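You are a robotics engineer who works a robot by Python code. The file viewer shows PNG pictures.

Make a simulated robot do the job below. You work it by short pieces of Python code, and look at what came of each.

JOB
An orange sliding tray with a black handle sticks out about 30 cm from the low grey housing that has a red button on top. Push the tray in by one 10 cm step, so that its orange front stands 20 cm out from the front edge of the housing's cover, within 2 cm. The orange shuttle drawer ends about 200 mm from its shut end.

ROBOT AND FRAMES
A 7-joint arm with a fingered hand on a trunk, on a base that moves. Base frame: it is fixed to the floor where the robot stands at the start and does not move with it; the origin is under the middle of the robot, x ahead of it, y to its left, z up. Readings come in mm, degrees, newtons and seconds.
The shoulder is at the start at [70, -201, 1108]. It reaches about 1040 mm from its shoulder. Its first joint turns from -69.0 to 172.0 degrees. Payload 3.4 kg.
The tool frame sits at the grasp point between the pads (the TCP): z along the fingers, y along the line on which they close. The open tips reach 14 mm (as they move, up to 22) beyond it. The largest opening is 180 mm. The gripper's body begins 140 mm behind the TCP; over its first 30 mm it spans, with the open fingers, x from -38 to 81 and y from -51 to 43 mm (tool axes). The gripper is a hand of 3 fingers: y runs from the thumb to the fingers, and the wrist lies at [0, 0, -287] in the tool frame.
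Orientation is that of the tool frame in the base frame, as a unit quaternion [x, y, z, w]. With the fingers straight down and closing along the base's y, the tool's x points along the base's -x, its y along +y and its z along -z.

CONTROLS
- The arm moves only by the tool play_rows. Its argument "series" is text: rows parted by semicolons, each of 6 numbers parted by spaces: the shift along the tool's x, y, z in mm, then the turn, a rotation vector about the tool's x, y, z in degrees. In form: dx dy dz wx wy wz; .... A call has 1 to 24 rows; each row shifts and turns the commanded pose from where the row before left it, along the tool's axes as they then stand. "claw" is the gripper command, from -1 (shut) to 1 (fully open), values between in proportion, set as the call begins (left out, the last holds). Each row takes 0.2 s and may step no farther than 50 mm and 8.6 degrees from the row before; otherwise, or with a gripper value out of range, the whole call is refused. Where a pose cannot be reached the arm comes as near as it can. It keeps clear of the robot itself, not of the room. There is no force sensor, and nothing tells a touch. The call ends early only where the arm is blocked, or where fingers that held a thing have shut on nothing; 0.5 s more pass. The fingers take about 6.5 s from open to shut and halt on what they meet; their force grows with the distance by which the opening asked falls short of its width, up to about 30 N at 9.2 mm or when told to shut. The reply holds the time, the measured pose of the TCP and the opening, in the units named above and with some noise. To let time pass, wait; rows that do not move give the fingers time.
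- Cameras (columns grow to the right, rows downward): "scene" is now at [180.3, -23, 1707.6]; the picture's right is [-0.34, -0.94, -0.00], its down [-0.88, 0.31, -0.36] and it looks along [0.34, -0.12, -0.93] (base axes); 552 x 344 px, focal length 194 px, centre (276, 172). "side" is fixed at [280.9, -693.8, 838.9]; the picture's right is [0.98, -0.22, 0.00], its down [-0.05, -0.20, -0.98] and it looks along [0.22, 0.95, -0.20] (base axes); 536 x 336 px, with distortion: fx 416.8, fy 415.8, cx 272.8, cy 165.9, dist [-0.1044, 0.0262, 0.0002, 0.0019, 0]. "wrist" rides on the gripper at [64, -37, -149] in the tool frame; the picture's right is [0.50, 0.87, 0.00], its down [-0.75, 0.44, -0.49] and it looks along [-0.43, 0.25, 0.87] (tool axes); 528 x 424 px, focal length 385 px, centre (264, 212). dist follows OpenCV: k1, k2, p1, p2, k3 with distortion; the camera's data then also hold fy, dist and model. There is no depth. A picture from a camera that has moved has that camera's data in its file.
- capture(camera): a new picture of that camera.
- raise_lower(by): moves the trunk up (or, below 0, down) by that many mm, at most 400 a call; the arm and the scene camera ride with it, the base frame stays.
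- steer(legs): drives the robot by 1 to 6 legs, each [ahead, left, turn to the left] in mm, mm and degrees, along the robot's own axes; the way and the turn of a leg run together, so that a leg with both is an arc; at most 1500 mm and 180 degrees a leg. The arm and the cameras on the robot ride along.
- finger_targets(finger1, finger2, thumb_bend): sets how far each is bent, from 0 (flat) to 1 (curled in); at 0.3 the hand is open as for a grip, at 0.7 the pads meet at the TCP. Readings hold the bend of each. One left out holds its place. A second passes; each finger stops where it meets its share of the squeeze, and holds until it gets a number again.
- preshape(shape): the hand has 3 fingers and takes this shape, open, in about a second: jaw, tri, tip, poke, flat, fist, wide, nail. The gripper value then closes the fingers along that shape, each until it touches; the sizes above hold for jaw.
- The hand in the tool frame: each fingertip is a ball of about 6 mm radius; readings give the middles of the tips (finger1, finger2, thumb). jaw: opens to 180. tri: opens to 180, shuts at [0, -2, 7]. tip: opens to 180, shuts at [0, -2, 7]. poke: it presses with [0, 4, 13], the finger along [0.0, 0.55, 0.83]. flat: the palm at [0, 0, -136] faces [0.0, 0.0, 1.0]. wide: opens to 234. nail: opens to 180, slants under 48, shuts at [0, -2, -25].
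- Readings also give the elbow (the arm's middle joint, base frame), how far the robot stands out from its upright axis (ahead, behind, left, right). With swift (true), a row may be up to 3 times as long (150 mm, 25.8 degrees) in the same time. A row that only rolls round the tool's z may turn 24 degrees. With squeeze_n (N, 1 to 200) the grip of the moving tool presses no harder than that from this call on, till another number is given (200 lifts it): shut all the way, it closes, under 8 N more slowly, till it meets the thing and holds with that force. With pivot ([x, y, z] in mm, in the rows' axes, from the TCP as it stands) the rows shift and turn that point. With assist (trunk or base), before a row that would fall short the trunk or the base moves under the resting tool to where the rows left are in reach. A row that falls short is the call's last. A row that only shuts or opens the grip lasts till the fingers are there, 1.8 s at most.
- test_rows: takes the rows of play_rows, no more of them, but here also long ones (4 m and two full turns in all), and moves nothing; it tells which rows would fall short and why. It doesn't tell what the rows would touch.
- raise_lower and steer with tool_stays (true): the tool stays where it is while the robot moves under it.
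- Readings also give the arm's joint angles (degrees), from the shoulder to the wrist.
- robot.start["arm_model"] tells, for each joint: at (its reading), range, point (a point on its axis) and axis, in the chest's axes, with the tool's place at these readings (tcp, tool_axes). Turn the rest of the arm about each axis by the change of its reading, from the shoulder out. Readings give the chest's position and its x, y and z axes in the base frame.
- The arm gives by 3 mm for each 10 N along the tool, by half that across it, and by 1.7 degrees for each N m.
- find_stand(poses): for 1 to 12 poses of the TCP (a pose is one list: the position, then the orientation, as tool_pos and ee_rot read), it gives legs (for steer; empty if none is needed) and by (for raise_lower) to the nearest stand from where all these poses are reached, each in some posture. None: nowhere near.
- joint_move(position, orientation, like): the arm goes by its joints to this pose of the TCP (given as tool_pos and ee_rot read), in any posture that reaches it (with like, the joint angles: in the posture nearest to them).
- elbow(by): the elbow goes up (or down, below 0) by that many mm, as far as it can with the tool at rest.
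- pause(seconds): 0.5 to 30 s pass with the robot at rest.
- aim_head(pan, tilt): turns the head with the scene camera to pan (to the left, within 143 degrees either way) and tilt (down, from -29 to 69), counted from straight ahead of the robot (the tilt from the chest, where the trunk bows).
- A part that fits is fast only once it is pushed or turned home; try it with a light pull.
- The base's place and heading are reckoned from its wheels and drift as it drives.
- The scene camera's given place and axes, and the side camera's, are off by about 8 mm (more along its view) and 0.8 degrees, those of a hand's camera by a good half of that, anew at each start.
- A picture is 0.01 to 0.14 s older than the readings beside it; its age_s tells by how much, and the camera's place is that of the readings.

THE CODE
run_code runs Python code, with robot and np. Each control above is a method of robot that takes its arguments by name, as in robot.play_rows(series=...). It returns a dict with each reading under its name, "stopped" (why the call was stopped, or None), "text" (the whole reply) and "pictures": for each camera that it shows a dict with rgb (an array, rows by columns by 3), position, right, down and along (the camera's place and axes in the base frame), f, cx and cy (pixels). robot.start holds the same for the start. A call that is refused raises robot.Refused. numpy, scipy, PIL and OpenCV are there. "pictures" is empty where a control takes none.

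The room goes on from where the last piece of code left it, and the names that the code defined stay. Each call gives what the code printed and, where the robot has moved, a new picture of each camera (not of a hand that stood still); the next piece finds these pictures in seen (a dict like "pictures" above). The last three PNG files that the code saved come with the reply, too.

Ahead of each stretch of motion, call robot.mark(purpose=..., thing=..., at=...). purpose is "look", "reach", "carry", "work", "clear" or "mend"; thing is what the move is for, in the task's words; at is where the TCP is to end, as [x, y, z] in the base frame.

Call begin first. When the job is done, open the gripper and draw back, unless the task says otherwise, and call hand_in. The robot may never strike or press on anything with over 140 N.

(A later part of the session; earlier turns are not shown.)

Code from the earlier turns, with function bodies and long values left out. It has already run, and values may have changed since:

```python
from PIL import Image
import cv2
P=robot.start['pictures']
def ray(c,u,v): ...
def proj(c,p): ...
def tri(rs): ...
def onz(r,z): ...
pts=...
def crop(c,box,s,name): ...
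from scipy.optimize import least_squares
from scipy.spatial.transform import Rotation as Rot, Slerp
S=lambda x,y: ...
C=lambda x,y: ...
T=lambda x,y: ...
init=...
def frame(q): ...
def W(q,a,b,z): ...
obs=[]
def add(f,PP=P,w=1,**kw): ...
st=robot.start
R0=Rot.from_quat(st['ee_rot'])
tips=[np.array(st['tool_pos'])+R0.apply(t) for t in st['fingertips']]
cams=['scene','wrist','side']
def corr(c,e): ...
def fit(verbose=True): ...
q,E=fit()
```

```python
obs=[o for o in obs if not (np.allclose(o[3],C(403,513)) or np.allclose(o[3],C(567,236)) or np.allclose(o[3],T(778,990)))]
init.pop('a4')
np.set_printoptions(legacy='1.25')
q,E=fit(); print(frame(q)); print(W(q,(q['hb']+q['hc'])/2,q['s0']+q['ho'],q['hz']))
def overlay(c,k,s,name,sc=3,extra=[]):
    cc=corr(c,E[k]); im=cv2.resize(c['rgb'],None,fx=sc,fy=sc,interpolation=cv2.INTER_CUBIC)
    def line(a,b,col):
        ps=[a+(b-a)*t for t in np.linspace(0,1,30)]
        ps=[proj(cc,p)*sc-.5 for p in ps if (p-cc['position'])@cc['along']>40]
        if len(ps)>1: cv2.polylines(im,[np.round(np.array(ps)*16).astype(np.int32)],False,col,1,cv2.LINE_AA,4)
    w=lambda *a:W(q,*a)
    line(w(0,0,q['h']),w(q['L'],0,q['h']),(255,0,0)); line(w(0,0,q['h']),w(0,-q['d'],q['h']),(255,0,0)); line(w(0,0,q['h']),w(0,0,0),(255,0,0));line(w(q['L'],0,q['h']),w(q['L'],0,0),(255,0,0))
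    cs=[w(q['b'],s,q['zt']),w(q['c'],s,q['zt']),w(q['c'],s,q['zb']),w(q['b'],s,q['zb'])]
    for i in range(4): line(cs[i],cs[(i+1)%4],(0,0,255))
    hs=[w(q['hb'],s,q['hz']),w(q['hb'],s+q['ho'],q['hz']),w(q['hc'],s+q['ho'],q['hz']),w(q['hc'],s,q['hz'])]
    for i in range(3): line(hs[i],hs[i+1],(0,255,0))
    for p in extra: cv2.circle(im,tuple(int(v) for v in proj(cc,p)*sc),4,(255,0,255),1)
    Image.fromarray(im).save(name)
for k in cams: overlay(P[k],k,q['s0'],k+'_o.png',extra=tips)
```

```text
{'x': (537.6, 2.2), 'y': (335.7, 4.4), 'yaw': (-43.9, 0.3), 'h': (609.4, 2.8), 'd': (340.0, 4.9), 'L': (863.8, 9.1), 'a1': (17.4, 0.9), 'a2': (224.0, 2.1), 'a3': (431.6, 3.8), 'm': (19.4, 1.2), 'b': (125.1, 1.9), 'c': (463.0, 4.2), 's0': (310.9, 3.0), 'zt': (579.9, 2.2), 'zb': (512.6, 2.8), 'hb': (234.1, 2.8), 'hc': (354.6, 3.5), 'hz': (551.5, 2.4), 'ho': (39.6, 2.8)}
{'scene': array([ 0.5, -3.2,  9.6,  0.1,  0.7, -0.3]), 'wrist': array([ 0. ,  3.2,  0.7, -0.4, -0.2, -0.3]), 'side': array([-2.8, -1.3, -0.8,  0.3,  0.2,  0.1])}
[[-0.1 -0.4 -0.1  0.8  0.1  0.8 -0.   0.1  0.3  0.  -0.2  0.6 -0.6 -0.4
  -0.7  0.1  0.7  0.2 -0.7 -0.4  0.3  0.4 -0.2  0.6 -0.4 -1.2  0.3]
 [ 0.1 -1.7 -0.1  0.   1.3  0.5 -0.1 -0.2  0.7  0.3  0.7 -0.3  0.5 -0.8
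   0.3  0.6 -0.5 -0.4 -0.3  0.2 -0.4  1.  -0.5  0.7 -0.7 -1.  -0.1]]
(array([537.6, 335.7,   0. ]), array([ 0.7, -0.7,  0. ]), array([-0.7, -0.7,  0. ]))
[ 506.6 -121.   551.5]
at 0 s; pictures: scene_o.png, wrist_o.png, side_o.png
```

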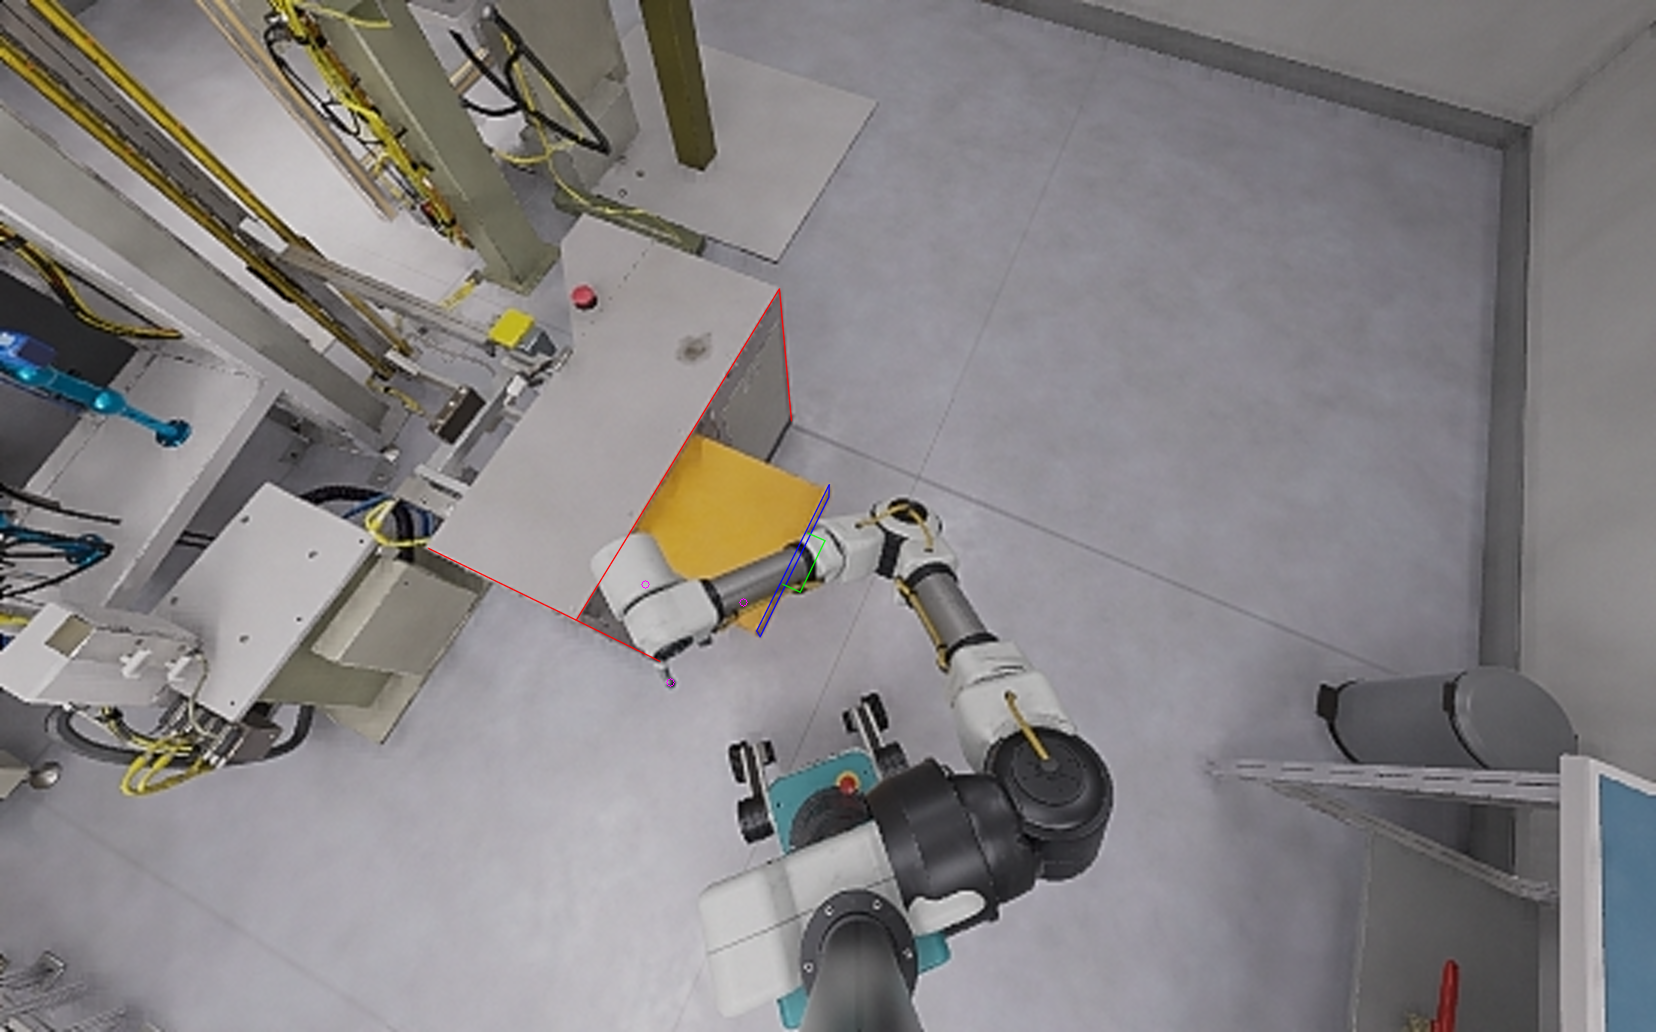

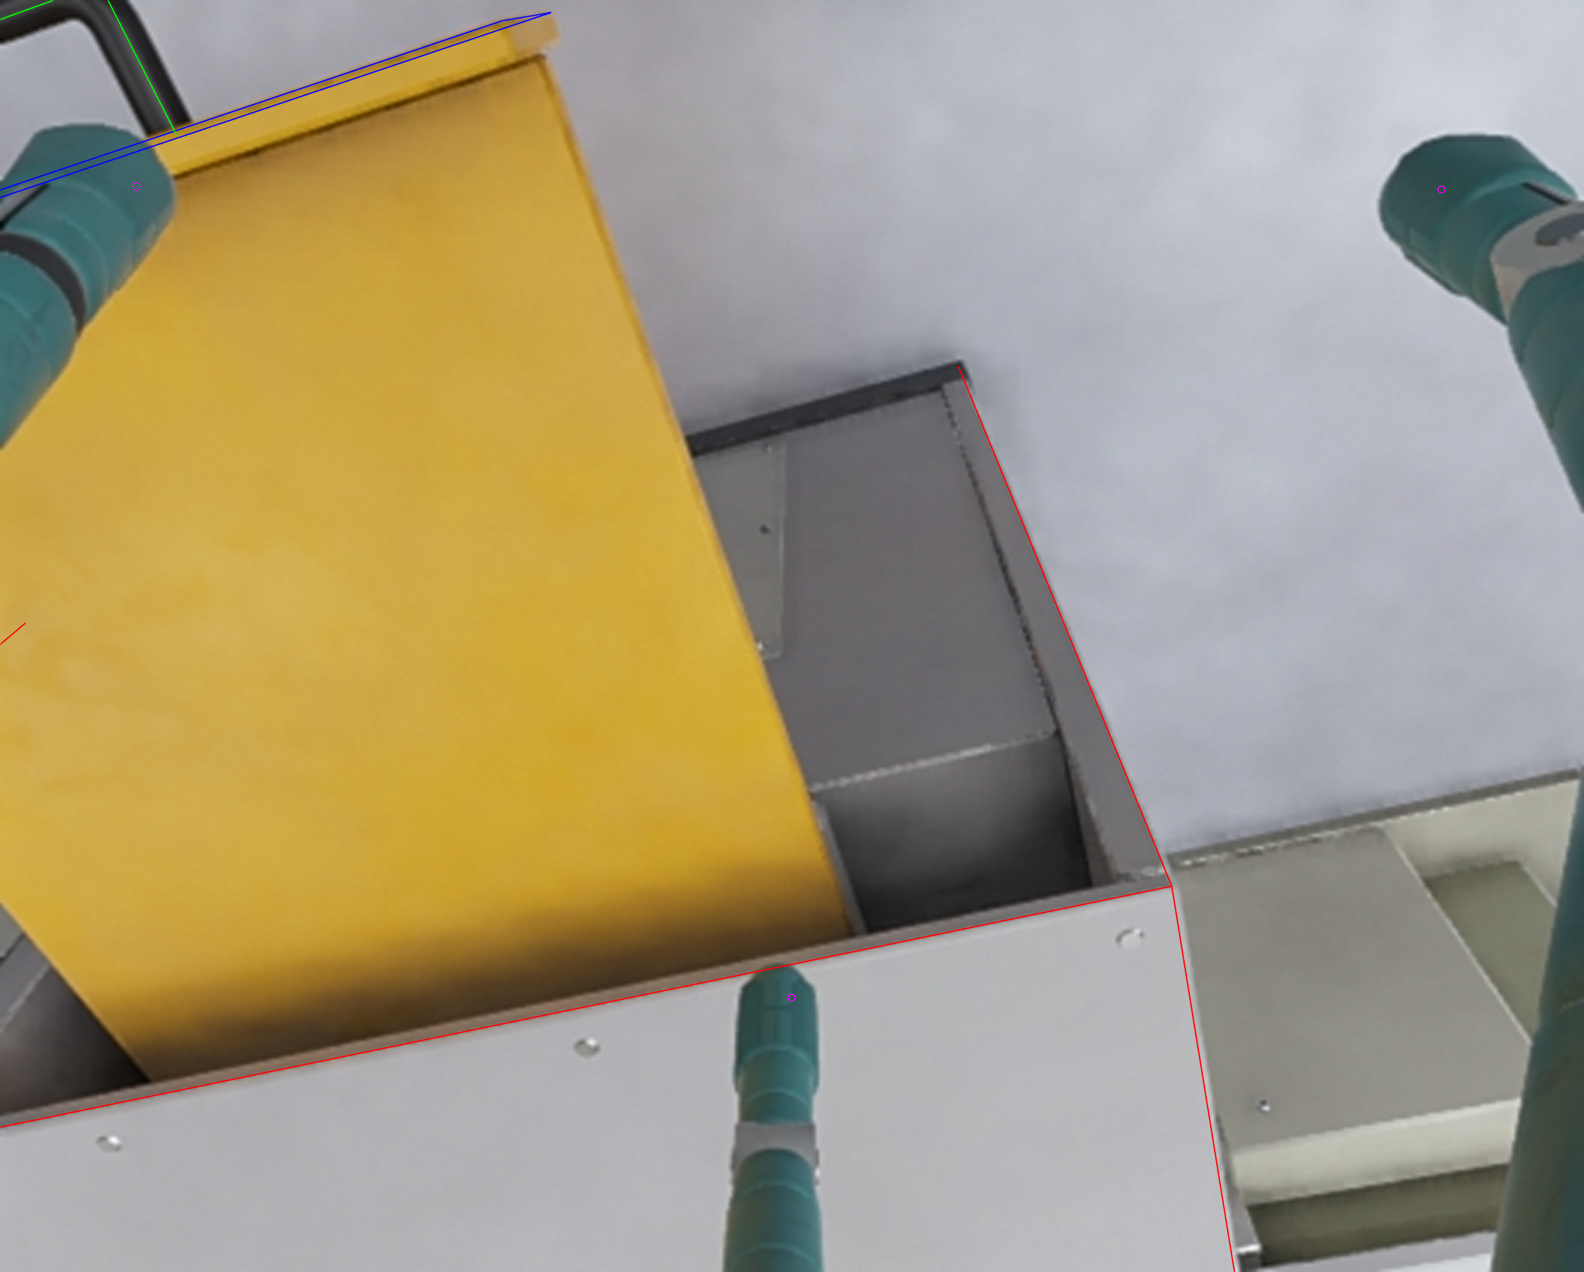

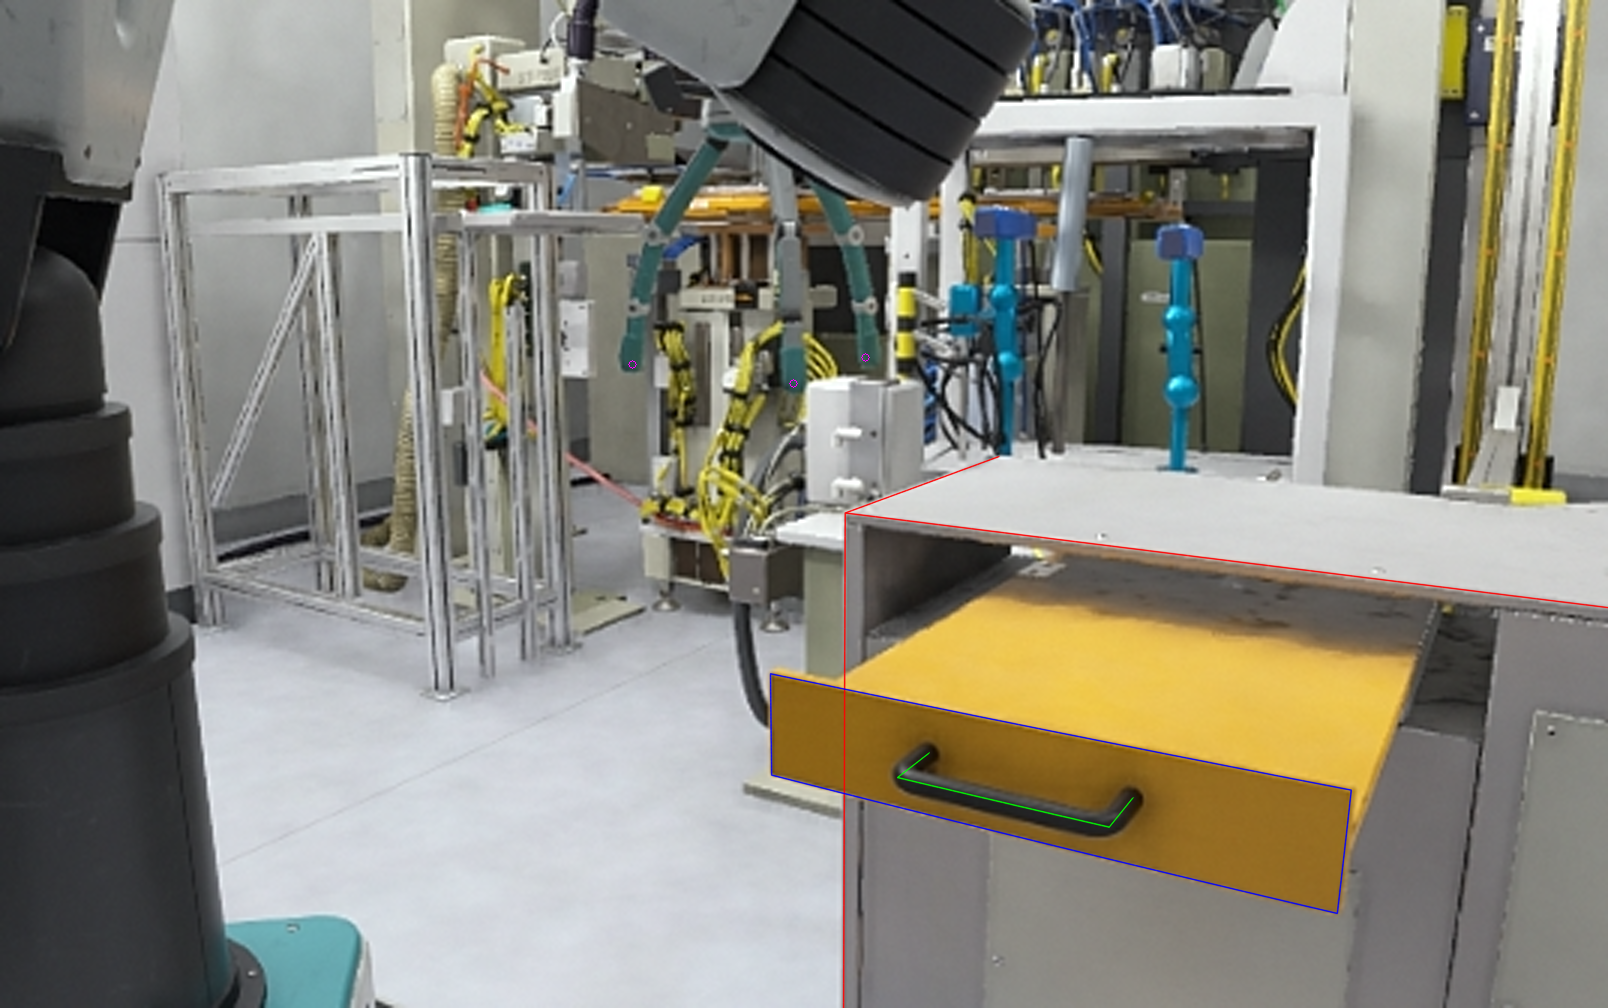

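```python
o,u,n=frame(q)
def rows_from(p0,R0,poses):
    out=[];p,R=np.array(p0,float),R0
    for p2,R2 in poses:
        out.append(np.r_[R.inv().apply(p2-p),np.degrees((R.inv()*R2).as_rotvec())]); p,R=p2,R2
    return '; '.join(' '.join(f'{v:.2f}' for v in r) for r in out)
tilt=55
ax=np.cross([0,0,-1],-n); ax/=np.linalg.norm(ax)
Rp=Rot.from_rotvec(ax*np.radians(tilt))*R0
print(Rp.as_matrix().round(2).tolist())
A_=174; ZP=549
p0=np.array(st['tool_pos']); pre=W(q,A_,q['s0']+14+35,ZP)
c1=p0+n*90+u*15; c2=pre+n*45+[0,0,70]
N=20; sl=Slerp([0,1],Rot.concatenate([R0,Rp])); path=[]
for i in range(1,N+1):
    t=i/N; t=t*t*(3-2*t)
    p=(1-t)**3*p0+3*(1-t)**2*t*c1+3*(1-t)*t*t*c2+t**3*pre; path.append((p,sl(t)))
loc=lambda p:np.array([(p-o)@u,(p-o)@n,p[2]])
for i,(p,R) in enumerate(path):
    if i%2: print(loc(p),[loc(p+R.apply(t)) for t in st['fingertips']])
end=W(q,A_,205+14,ZP)
r=robot.test_rows(series=rows_from(p0,R0,path+[((pre+end)/2,Rp),(end,Rp)])); print(r['text']); print(pre,end)
```

```text
[[-0.79, -0.22, 0.57], [0.21, 0.78, 0.59], [-0.57, 0.59, -0.57]]
[ 71.7 239.8 765.4] [array([-20.9, 262.4, 757.8]), array([ 97.9, 147.6, 762.1]), array([138.4, 308.4, 756.7])]
[ 77.2 259.9 761.2] [array([-15.4, 282. , 752. ]), array([103.4, 167.8, 764.7]), array([143.9, 327.8, 747.6])]
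[ 88.7 288.3 747.4] [array([ -3.9, 309.3, 736. ]), array([114.9, 197. , 760.8]), array([155.4, 354.3, 726.6])]
[106.5 319.3 720.9] [array([ 13.8, 338.6, 706.8]), array([132.6, 230.5, 746.1]), array([173.2, 382. , 691.7])]
[127.8 346.7 683.6] [array([ 35.2, 363.8, 666.9]), array([154. , 262.4, 721.1]), array([194.5, 404.7, 645.8])]
[148.1 365.2 641.7] [array([ 55.5, 379.8, 622.7]), array([174.3, 287.1, 690.7]), array([214.8, 417.2, 596. ])]
[163.2 372.4 602.8] [array([ 70.6, 384.4, 582.2]), array([189.4, 301.3, 661.6]), array([229.9, 418.1, 550.8])]
[171.3 369.9 573.1] [array([ 78.7, 379.6, 551.2]), array([197.5, 305.6, 639.1]), array([238. , 409.7, 516.4])]
[173.8 363.4 555.1] [array([ 81.2, 371.5, 532.6]), array([200. , 304. , 625.6]), array([240.5, 399. , 495.7])]
[174.  359.9 549. ] [array([ 81.4, 367.4, 526.3]), array([200.2, 302.4, 621.1]), array([240.7, 393.9, 488.7])]
every row is in reach
fingertips at the last pose, as now bent (base frame): [[438.0, 116.0, 526.0], [570.0, 81.0, 621.0], [535.0, -14.0, 489.0]]
[413.4 -44.3 549. ] [511.1  57.2 549. ]
at 0 s; pictures: scene, wrist, side
```

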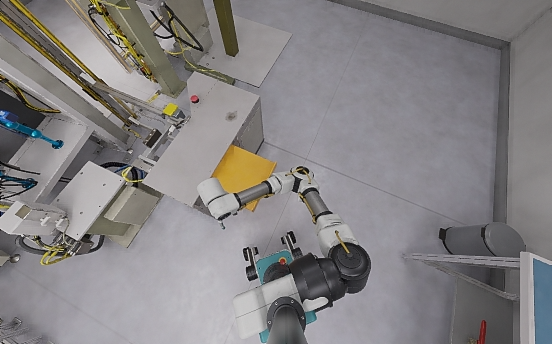

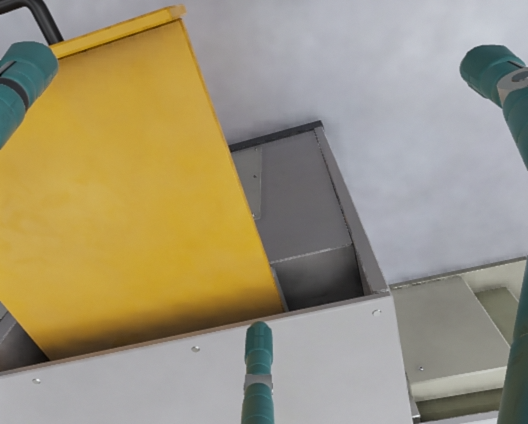

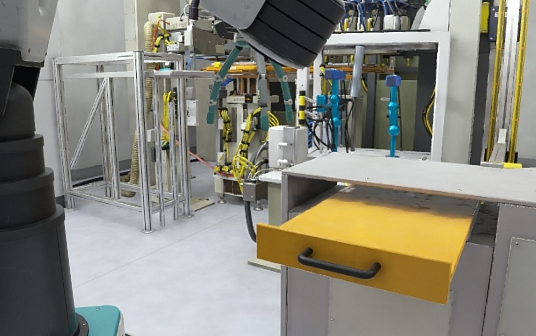

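```python
robot.mark(purpose='reach',thing='orange sliding tray',at=[float(v) for v in pre])
r=robot.play_rows(series=rows_from(p0,R0,path),claw=-1); print(r['text'])
print(loc(np.array(r['tool_pos'])))
```

```text
t: 5.9
tool_pos: [412.7, -44.3, 549.4]
ee_rot: [-0.002, 0.888, 0.332, 0.319]
width: 0.3
shape: jaw
bend: [0.68, 0.68, 0.7]
fingertips: [[9.1, 4.5, 7.8], [-9.2, 5.6, 7.7], [0.3, -3.3, 7.3]]
joint angles: [-22.6, 15.1, -17.0, 126.0, 32.2, -42.4, -80.7]
elbow: [-103.0, -292.4, 777.1]
joints allow a turn about the tool's z of: [90.0, -250.0]
trunk travel left (down, up): [-217.0, 325.0]
robot x, y, heading: [-1.5, -5.1, 0.1]
stands out: [434.0, 280.0, 267.0, 365.0]
chest position: [52.2, -4.6, 1110.8]
chest axes: [[0.9858, 0.0005, -0.1678], [0.0, 1.0, 0.0032], [0.1678, -0.0032, 0.9858]]
head pan, tilt: [-19.6, 68.8]
[173.5 360.4 549.4]
at 6 s; pictures: scene, wrist, side
```

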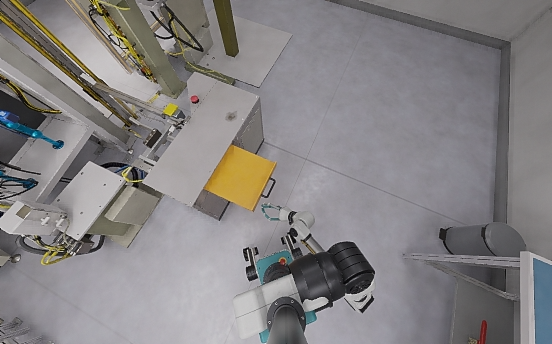

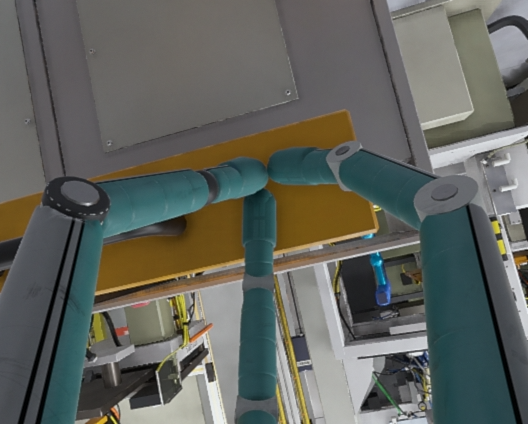

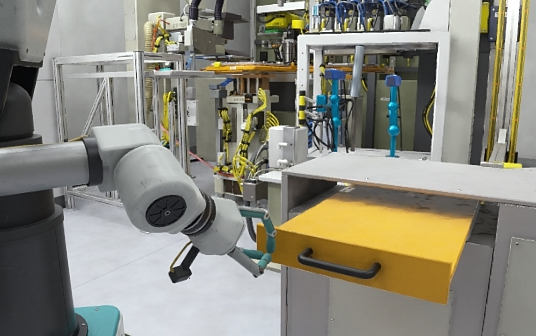

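```python
P1=dict(seen); r1=r
R1=Rot.from_quat(r1['ee_rot']); tips1=[np.array(r1['tool_pos'])+R1.apply(t) for t in r1['fingertips']]
print([loc(t) for t in tips1])
overlay(P1['wrist'],'wrist',q['s0'],'w.png',extra=tips1)
crop(P1['side'],(150,160,400,320),6,'a.png')
crop(P1['scene'],(180,130,310,240),10,'b.png')
```

```text
[array([163.8, 355.8, 542.4]), array([176.2, 348.1, 553.5]), array([175.6, 355.9, 543.1])]
at 6 s; pictures: w.png, a.png, b.png
```

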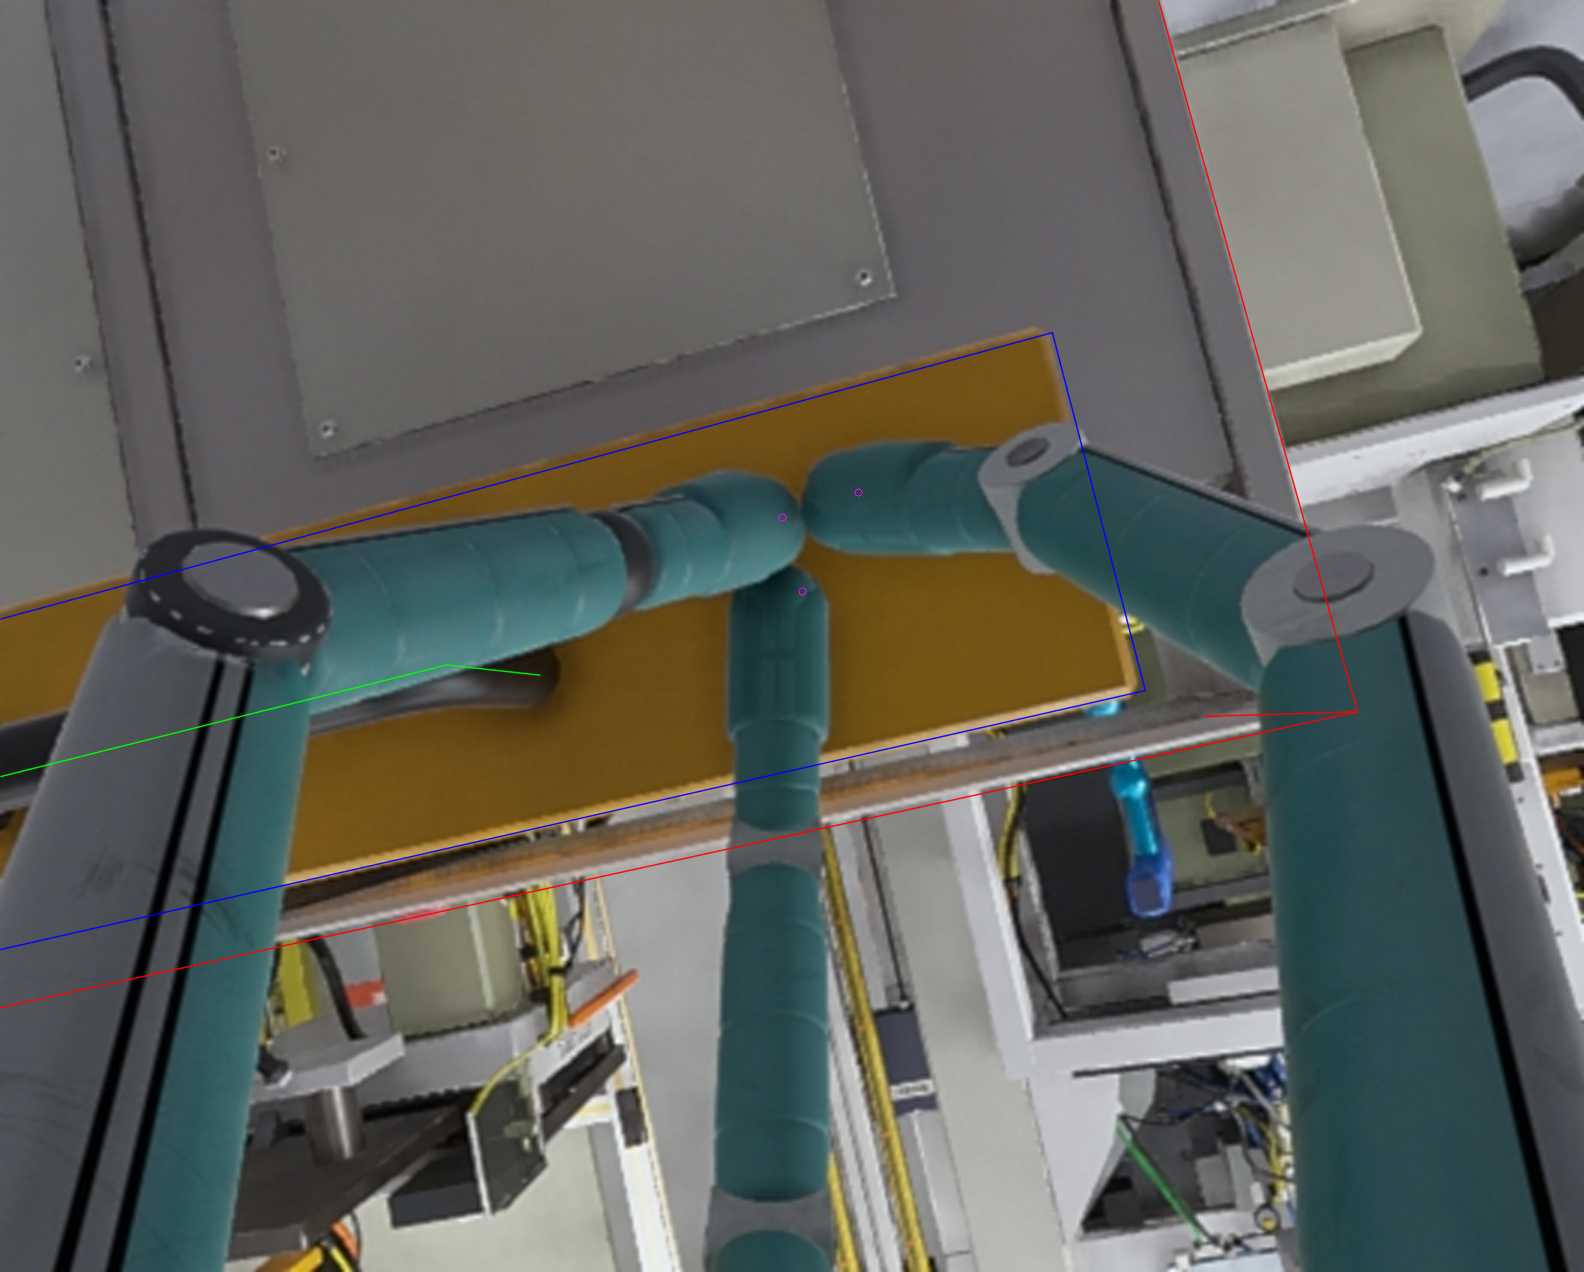

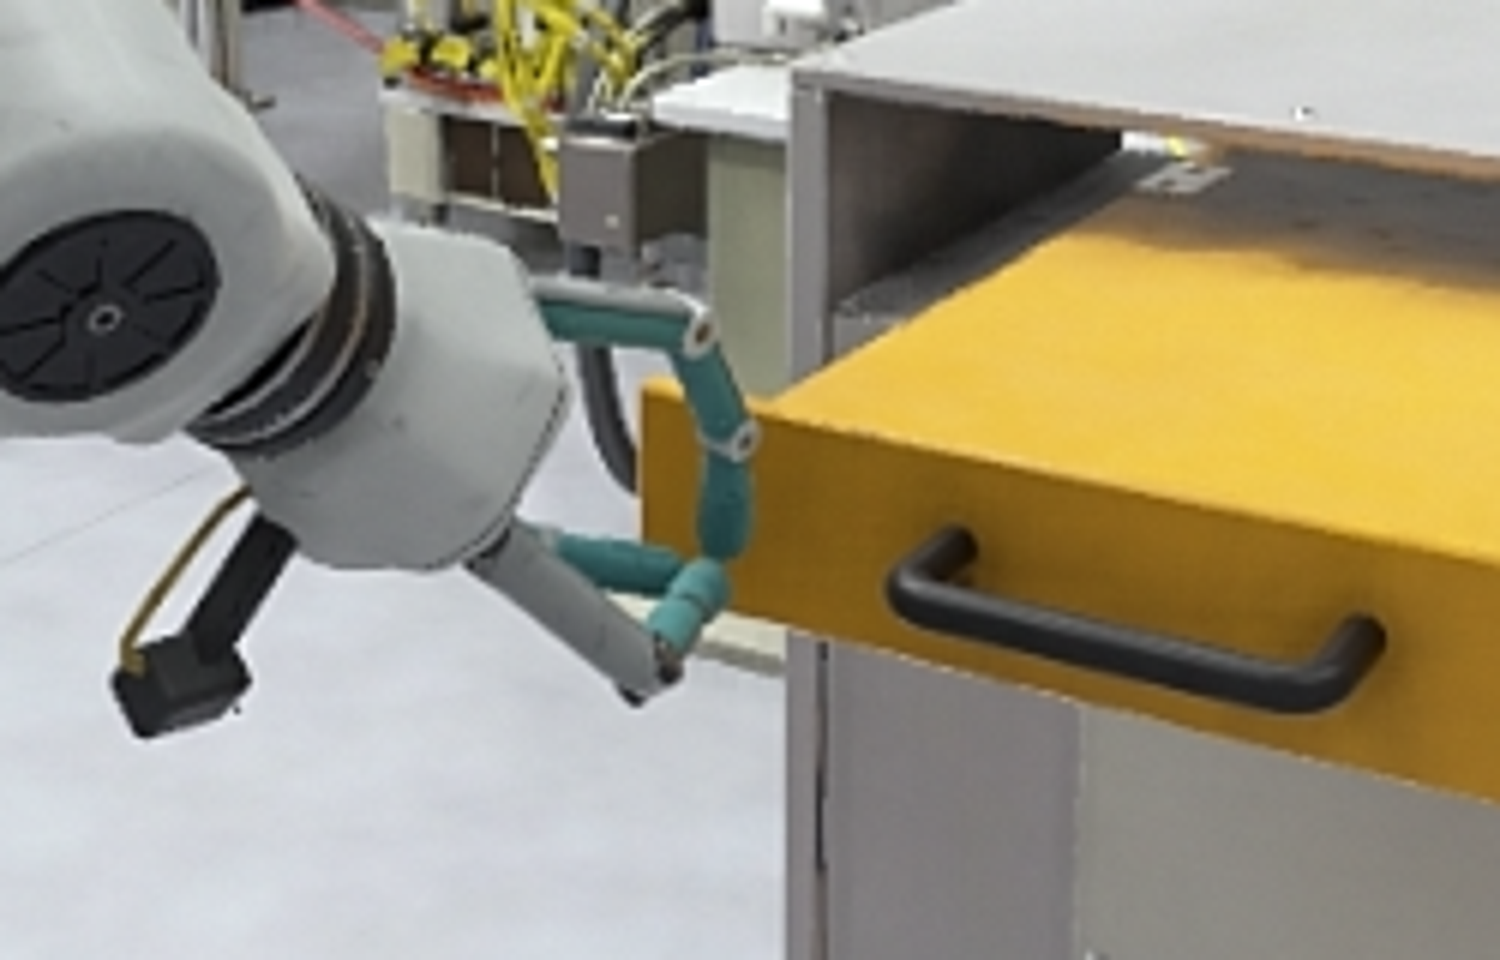

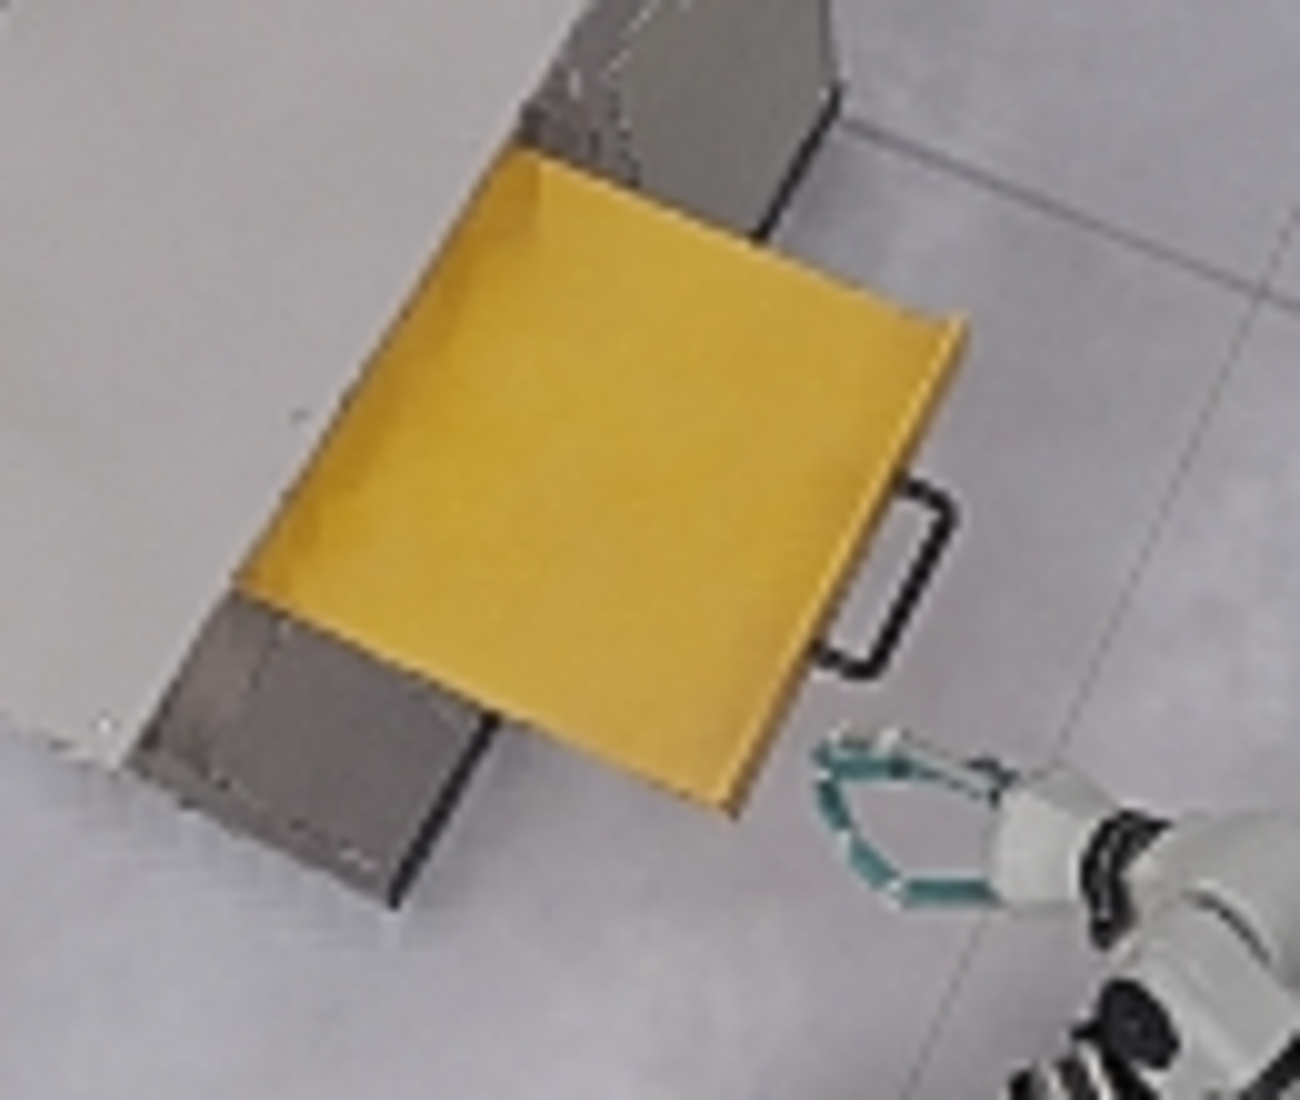

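```python
add(lambda q:W(q,q['b'],q['s0'],q['zt']),PP=P1,wrist=T(1138,690))
add(lambda q:W(q,q['b'],q['s0'],q['zb']),PP=P1,wrist=T(1047,326))
add(lambda q:W(q,q['hb'],q['s0'],q['hz']),PP=P1,w=.5,wrist=T(528,672),scene=(180+81.2,130+65.0))
add(lambda q:W(q,q['a2'],-q['m'],q['h']+1),scene=None or C(403,513),w=0)
q,E=fit(); o,u,n=frame(q)
print(loc(np.array(r1['tool_pos'])),[loc(t) for t in tips1])
l0=loc(pre); nend=q['s0']+20-106
ts=np.arange(1,25)/24
v=np.array([4,7,8,7,5,4,5,6,7,8,8,8,8,8,8,7,7,6,5,4,3,2.5,1.5,1]); f=np.cumsum(v)/v.sum()
push=[]
for x in f:
    d=x*(l0[1]-nend); k=min(1,d/22); k=k*k*(3-2*k)
    push.append((W(q,l0[0],l0[1]-d,l0[2]-4*k),Rp))
print(push[-1][0],nend)
print(robot.test_rows(series=rows_from(pre,Rp,push))['text'])
```

```text
{'x': (537.3, 1.5), 'y': (336.4, 2.7), 'yaw': (-43.7, 0.2), 'h': (608.1, 1.9), 'd': (341.8, 4.5), 'L': (867.6, 8.1), 'a1': (17.4, 0.9), 'a2': (225.0, 1.6), 'a3': (434.2, 2.4), 'm': (19.6, 1.1), 'b': (125.3, 1.7), 'c': (465.3, 2.7), 's0': (312.3, 2.3), 'zt': (578.8, 1.2), 'zb': (510.6, 1.1), 'hb': (235.4, 2.0), 'hc': (356.2, 2.5), 'hz': (550.0, 1.2), 'ho': (40.1, 2.7)}
{'scene': array([ 1. , -3.4,  7. ,  0.2,  0.6, -0.4]), 'wrist': array([ 0.6,  2.5,  0.4, -0.4, -0.3, -0.5]), 'side': array([-0.4, -1.3, -6. ,  0.2,  0. ,  0.1])}
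[[-0.2 -0.5 -0.   0.7 -0.1  0.8  0.   0.1  0.1  0.  -0.1  0.2 -0.7 -0.3
  -0.5  0.   0.7  0.4 -0.7 -0.1  0.3  0.6 -0.2  1.  -0.4 -1.3  0.1  0.6
  -0.5  0.3 -0.3 -0. ]
 [ 0.2 -1.6 -0.  -0.1  1.3  0.5  0.1 -0.1  0.7  0.2  0.8 -0.3  0.3 -0.7
   0.3  0.8 -0.7 -0.6 -0.1  0.3 -0.4  1.1 -0.5  0.6 -0.7 -1.1 -0.3 -0.3
   0.3  0.  -0.3  0. ]]
[173.  361.3 549.4] [array([163.3, 356.7, 542.4]), array([175.7, 349. , 553.5]), array([175.1, 356.8, 543.1])]
[506.4  53.  545. ] 226.2706724047282
every row is in reach
fingertips at the last pose, as now bent (base frame): [[502.0, 63.0, 539.0], [516.0, 59.0, 549.0], [511.0, 55.0, 539.0]]
at 6 s; pictures: scene, wrist, side
```

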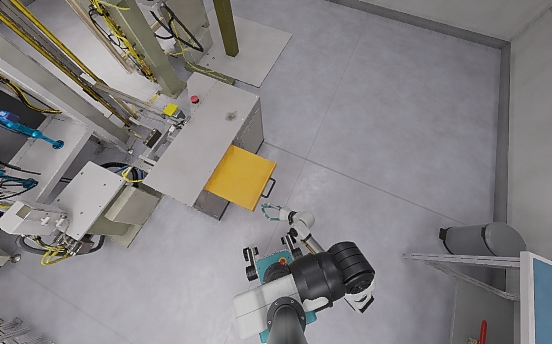

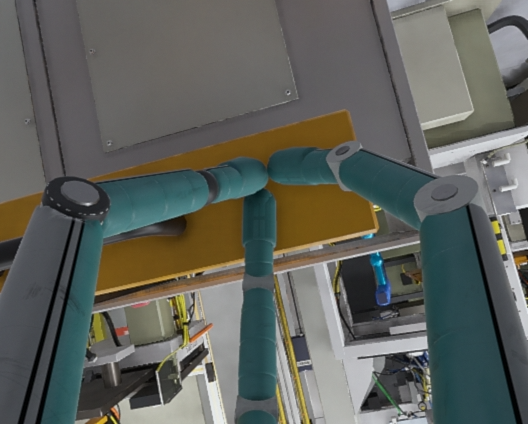

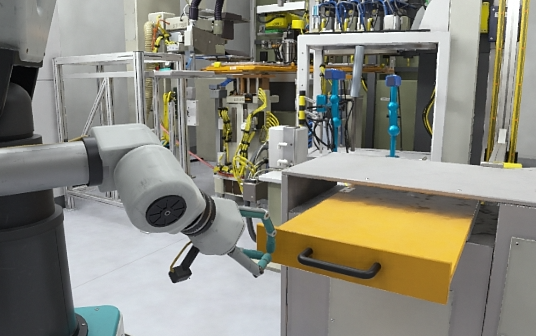

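```python
robot.mark(purpose='work',thing='orange sliding tray',at=[float(v) for v in push[-1][0]])
r2=robot.play_rows(series=rows_from(pre,Rp,push)); print(r2['text'])
print(loc(np.array(r2['tool_pos'])))
```

```text
t: 11.1
tool_pos: [504.9, 51.3, 546.2]
ee_rot: [-0.002, 0.888, 0.332, 0.319]
width: 2.3
shape: jaw
bend: [0.7, 0.7, 0.71]
fingertips: [[5.1, 2.6, 7.8], [-5.0, 4.3, 6.2], [-0.1, -5.4, 6.0]]
joint angles: [-7.4, 1.6, -23.2, 113.0, 21.4, -47.6, -77.3]
elbow: [-15.4, -197.9, 729.4]
joints allow a turn about the tool's z of: [30.0, -260.0]
trunk travel left (down, up): [-217.0, 325.0]
robot x, y, heading: [-1.5, -5.1, 0.1]
stands out: [524.0, 280.0, 267.0, 271.0]
chest position: [51.4, -3.2, 1111.4]
chest axes: [[0.9859, 0.0005, -0.1671], [0.0, 1.0, 0.0029], [0.1671, -0.0029, 0.9859]]
head pan, tilt: [-19.6, 68.8]
[173.6 228.5 546.2]
at 11 s; pictures: scene, wrist, side
```

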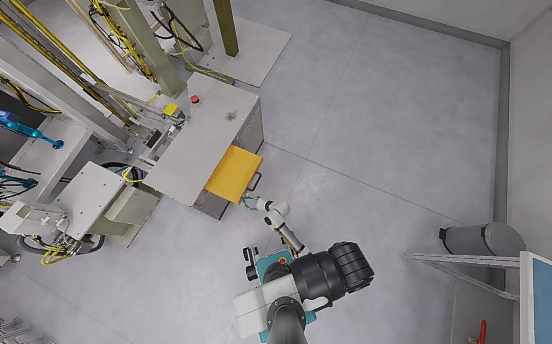

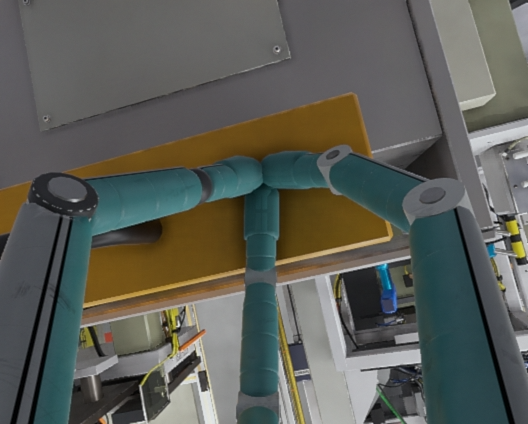

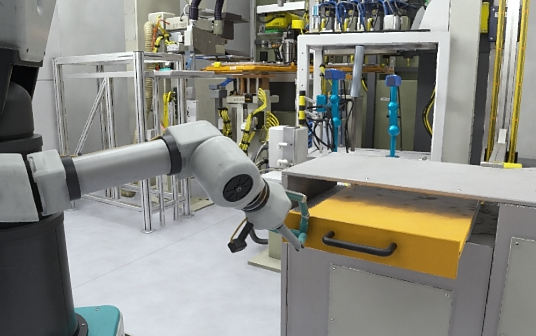

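```python
P2=dict(seen)
crop(P2['side'],(245,140,505,320),6,'a.png')
overlay(P2['side'],'side',208,'s.png'); overlay(P2['scene'],'scene',208,'c.png',sc=10)
Image.open('c.png').crop((1700,1200,3000,2400)).save('c.png')
```

```text
at 11 s; pictures: a.png, s.png, c.png
```

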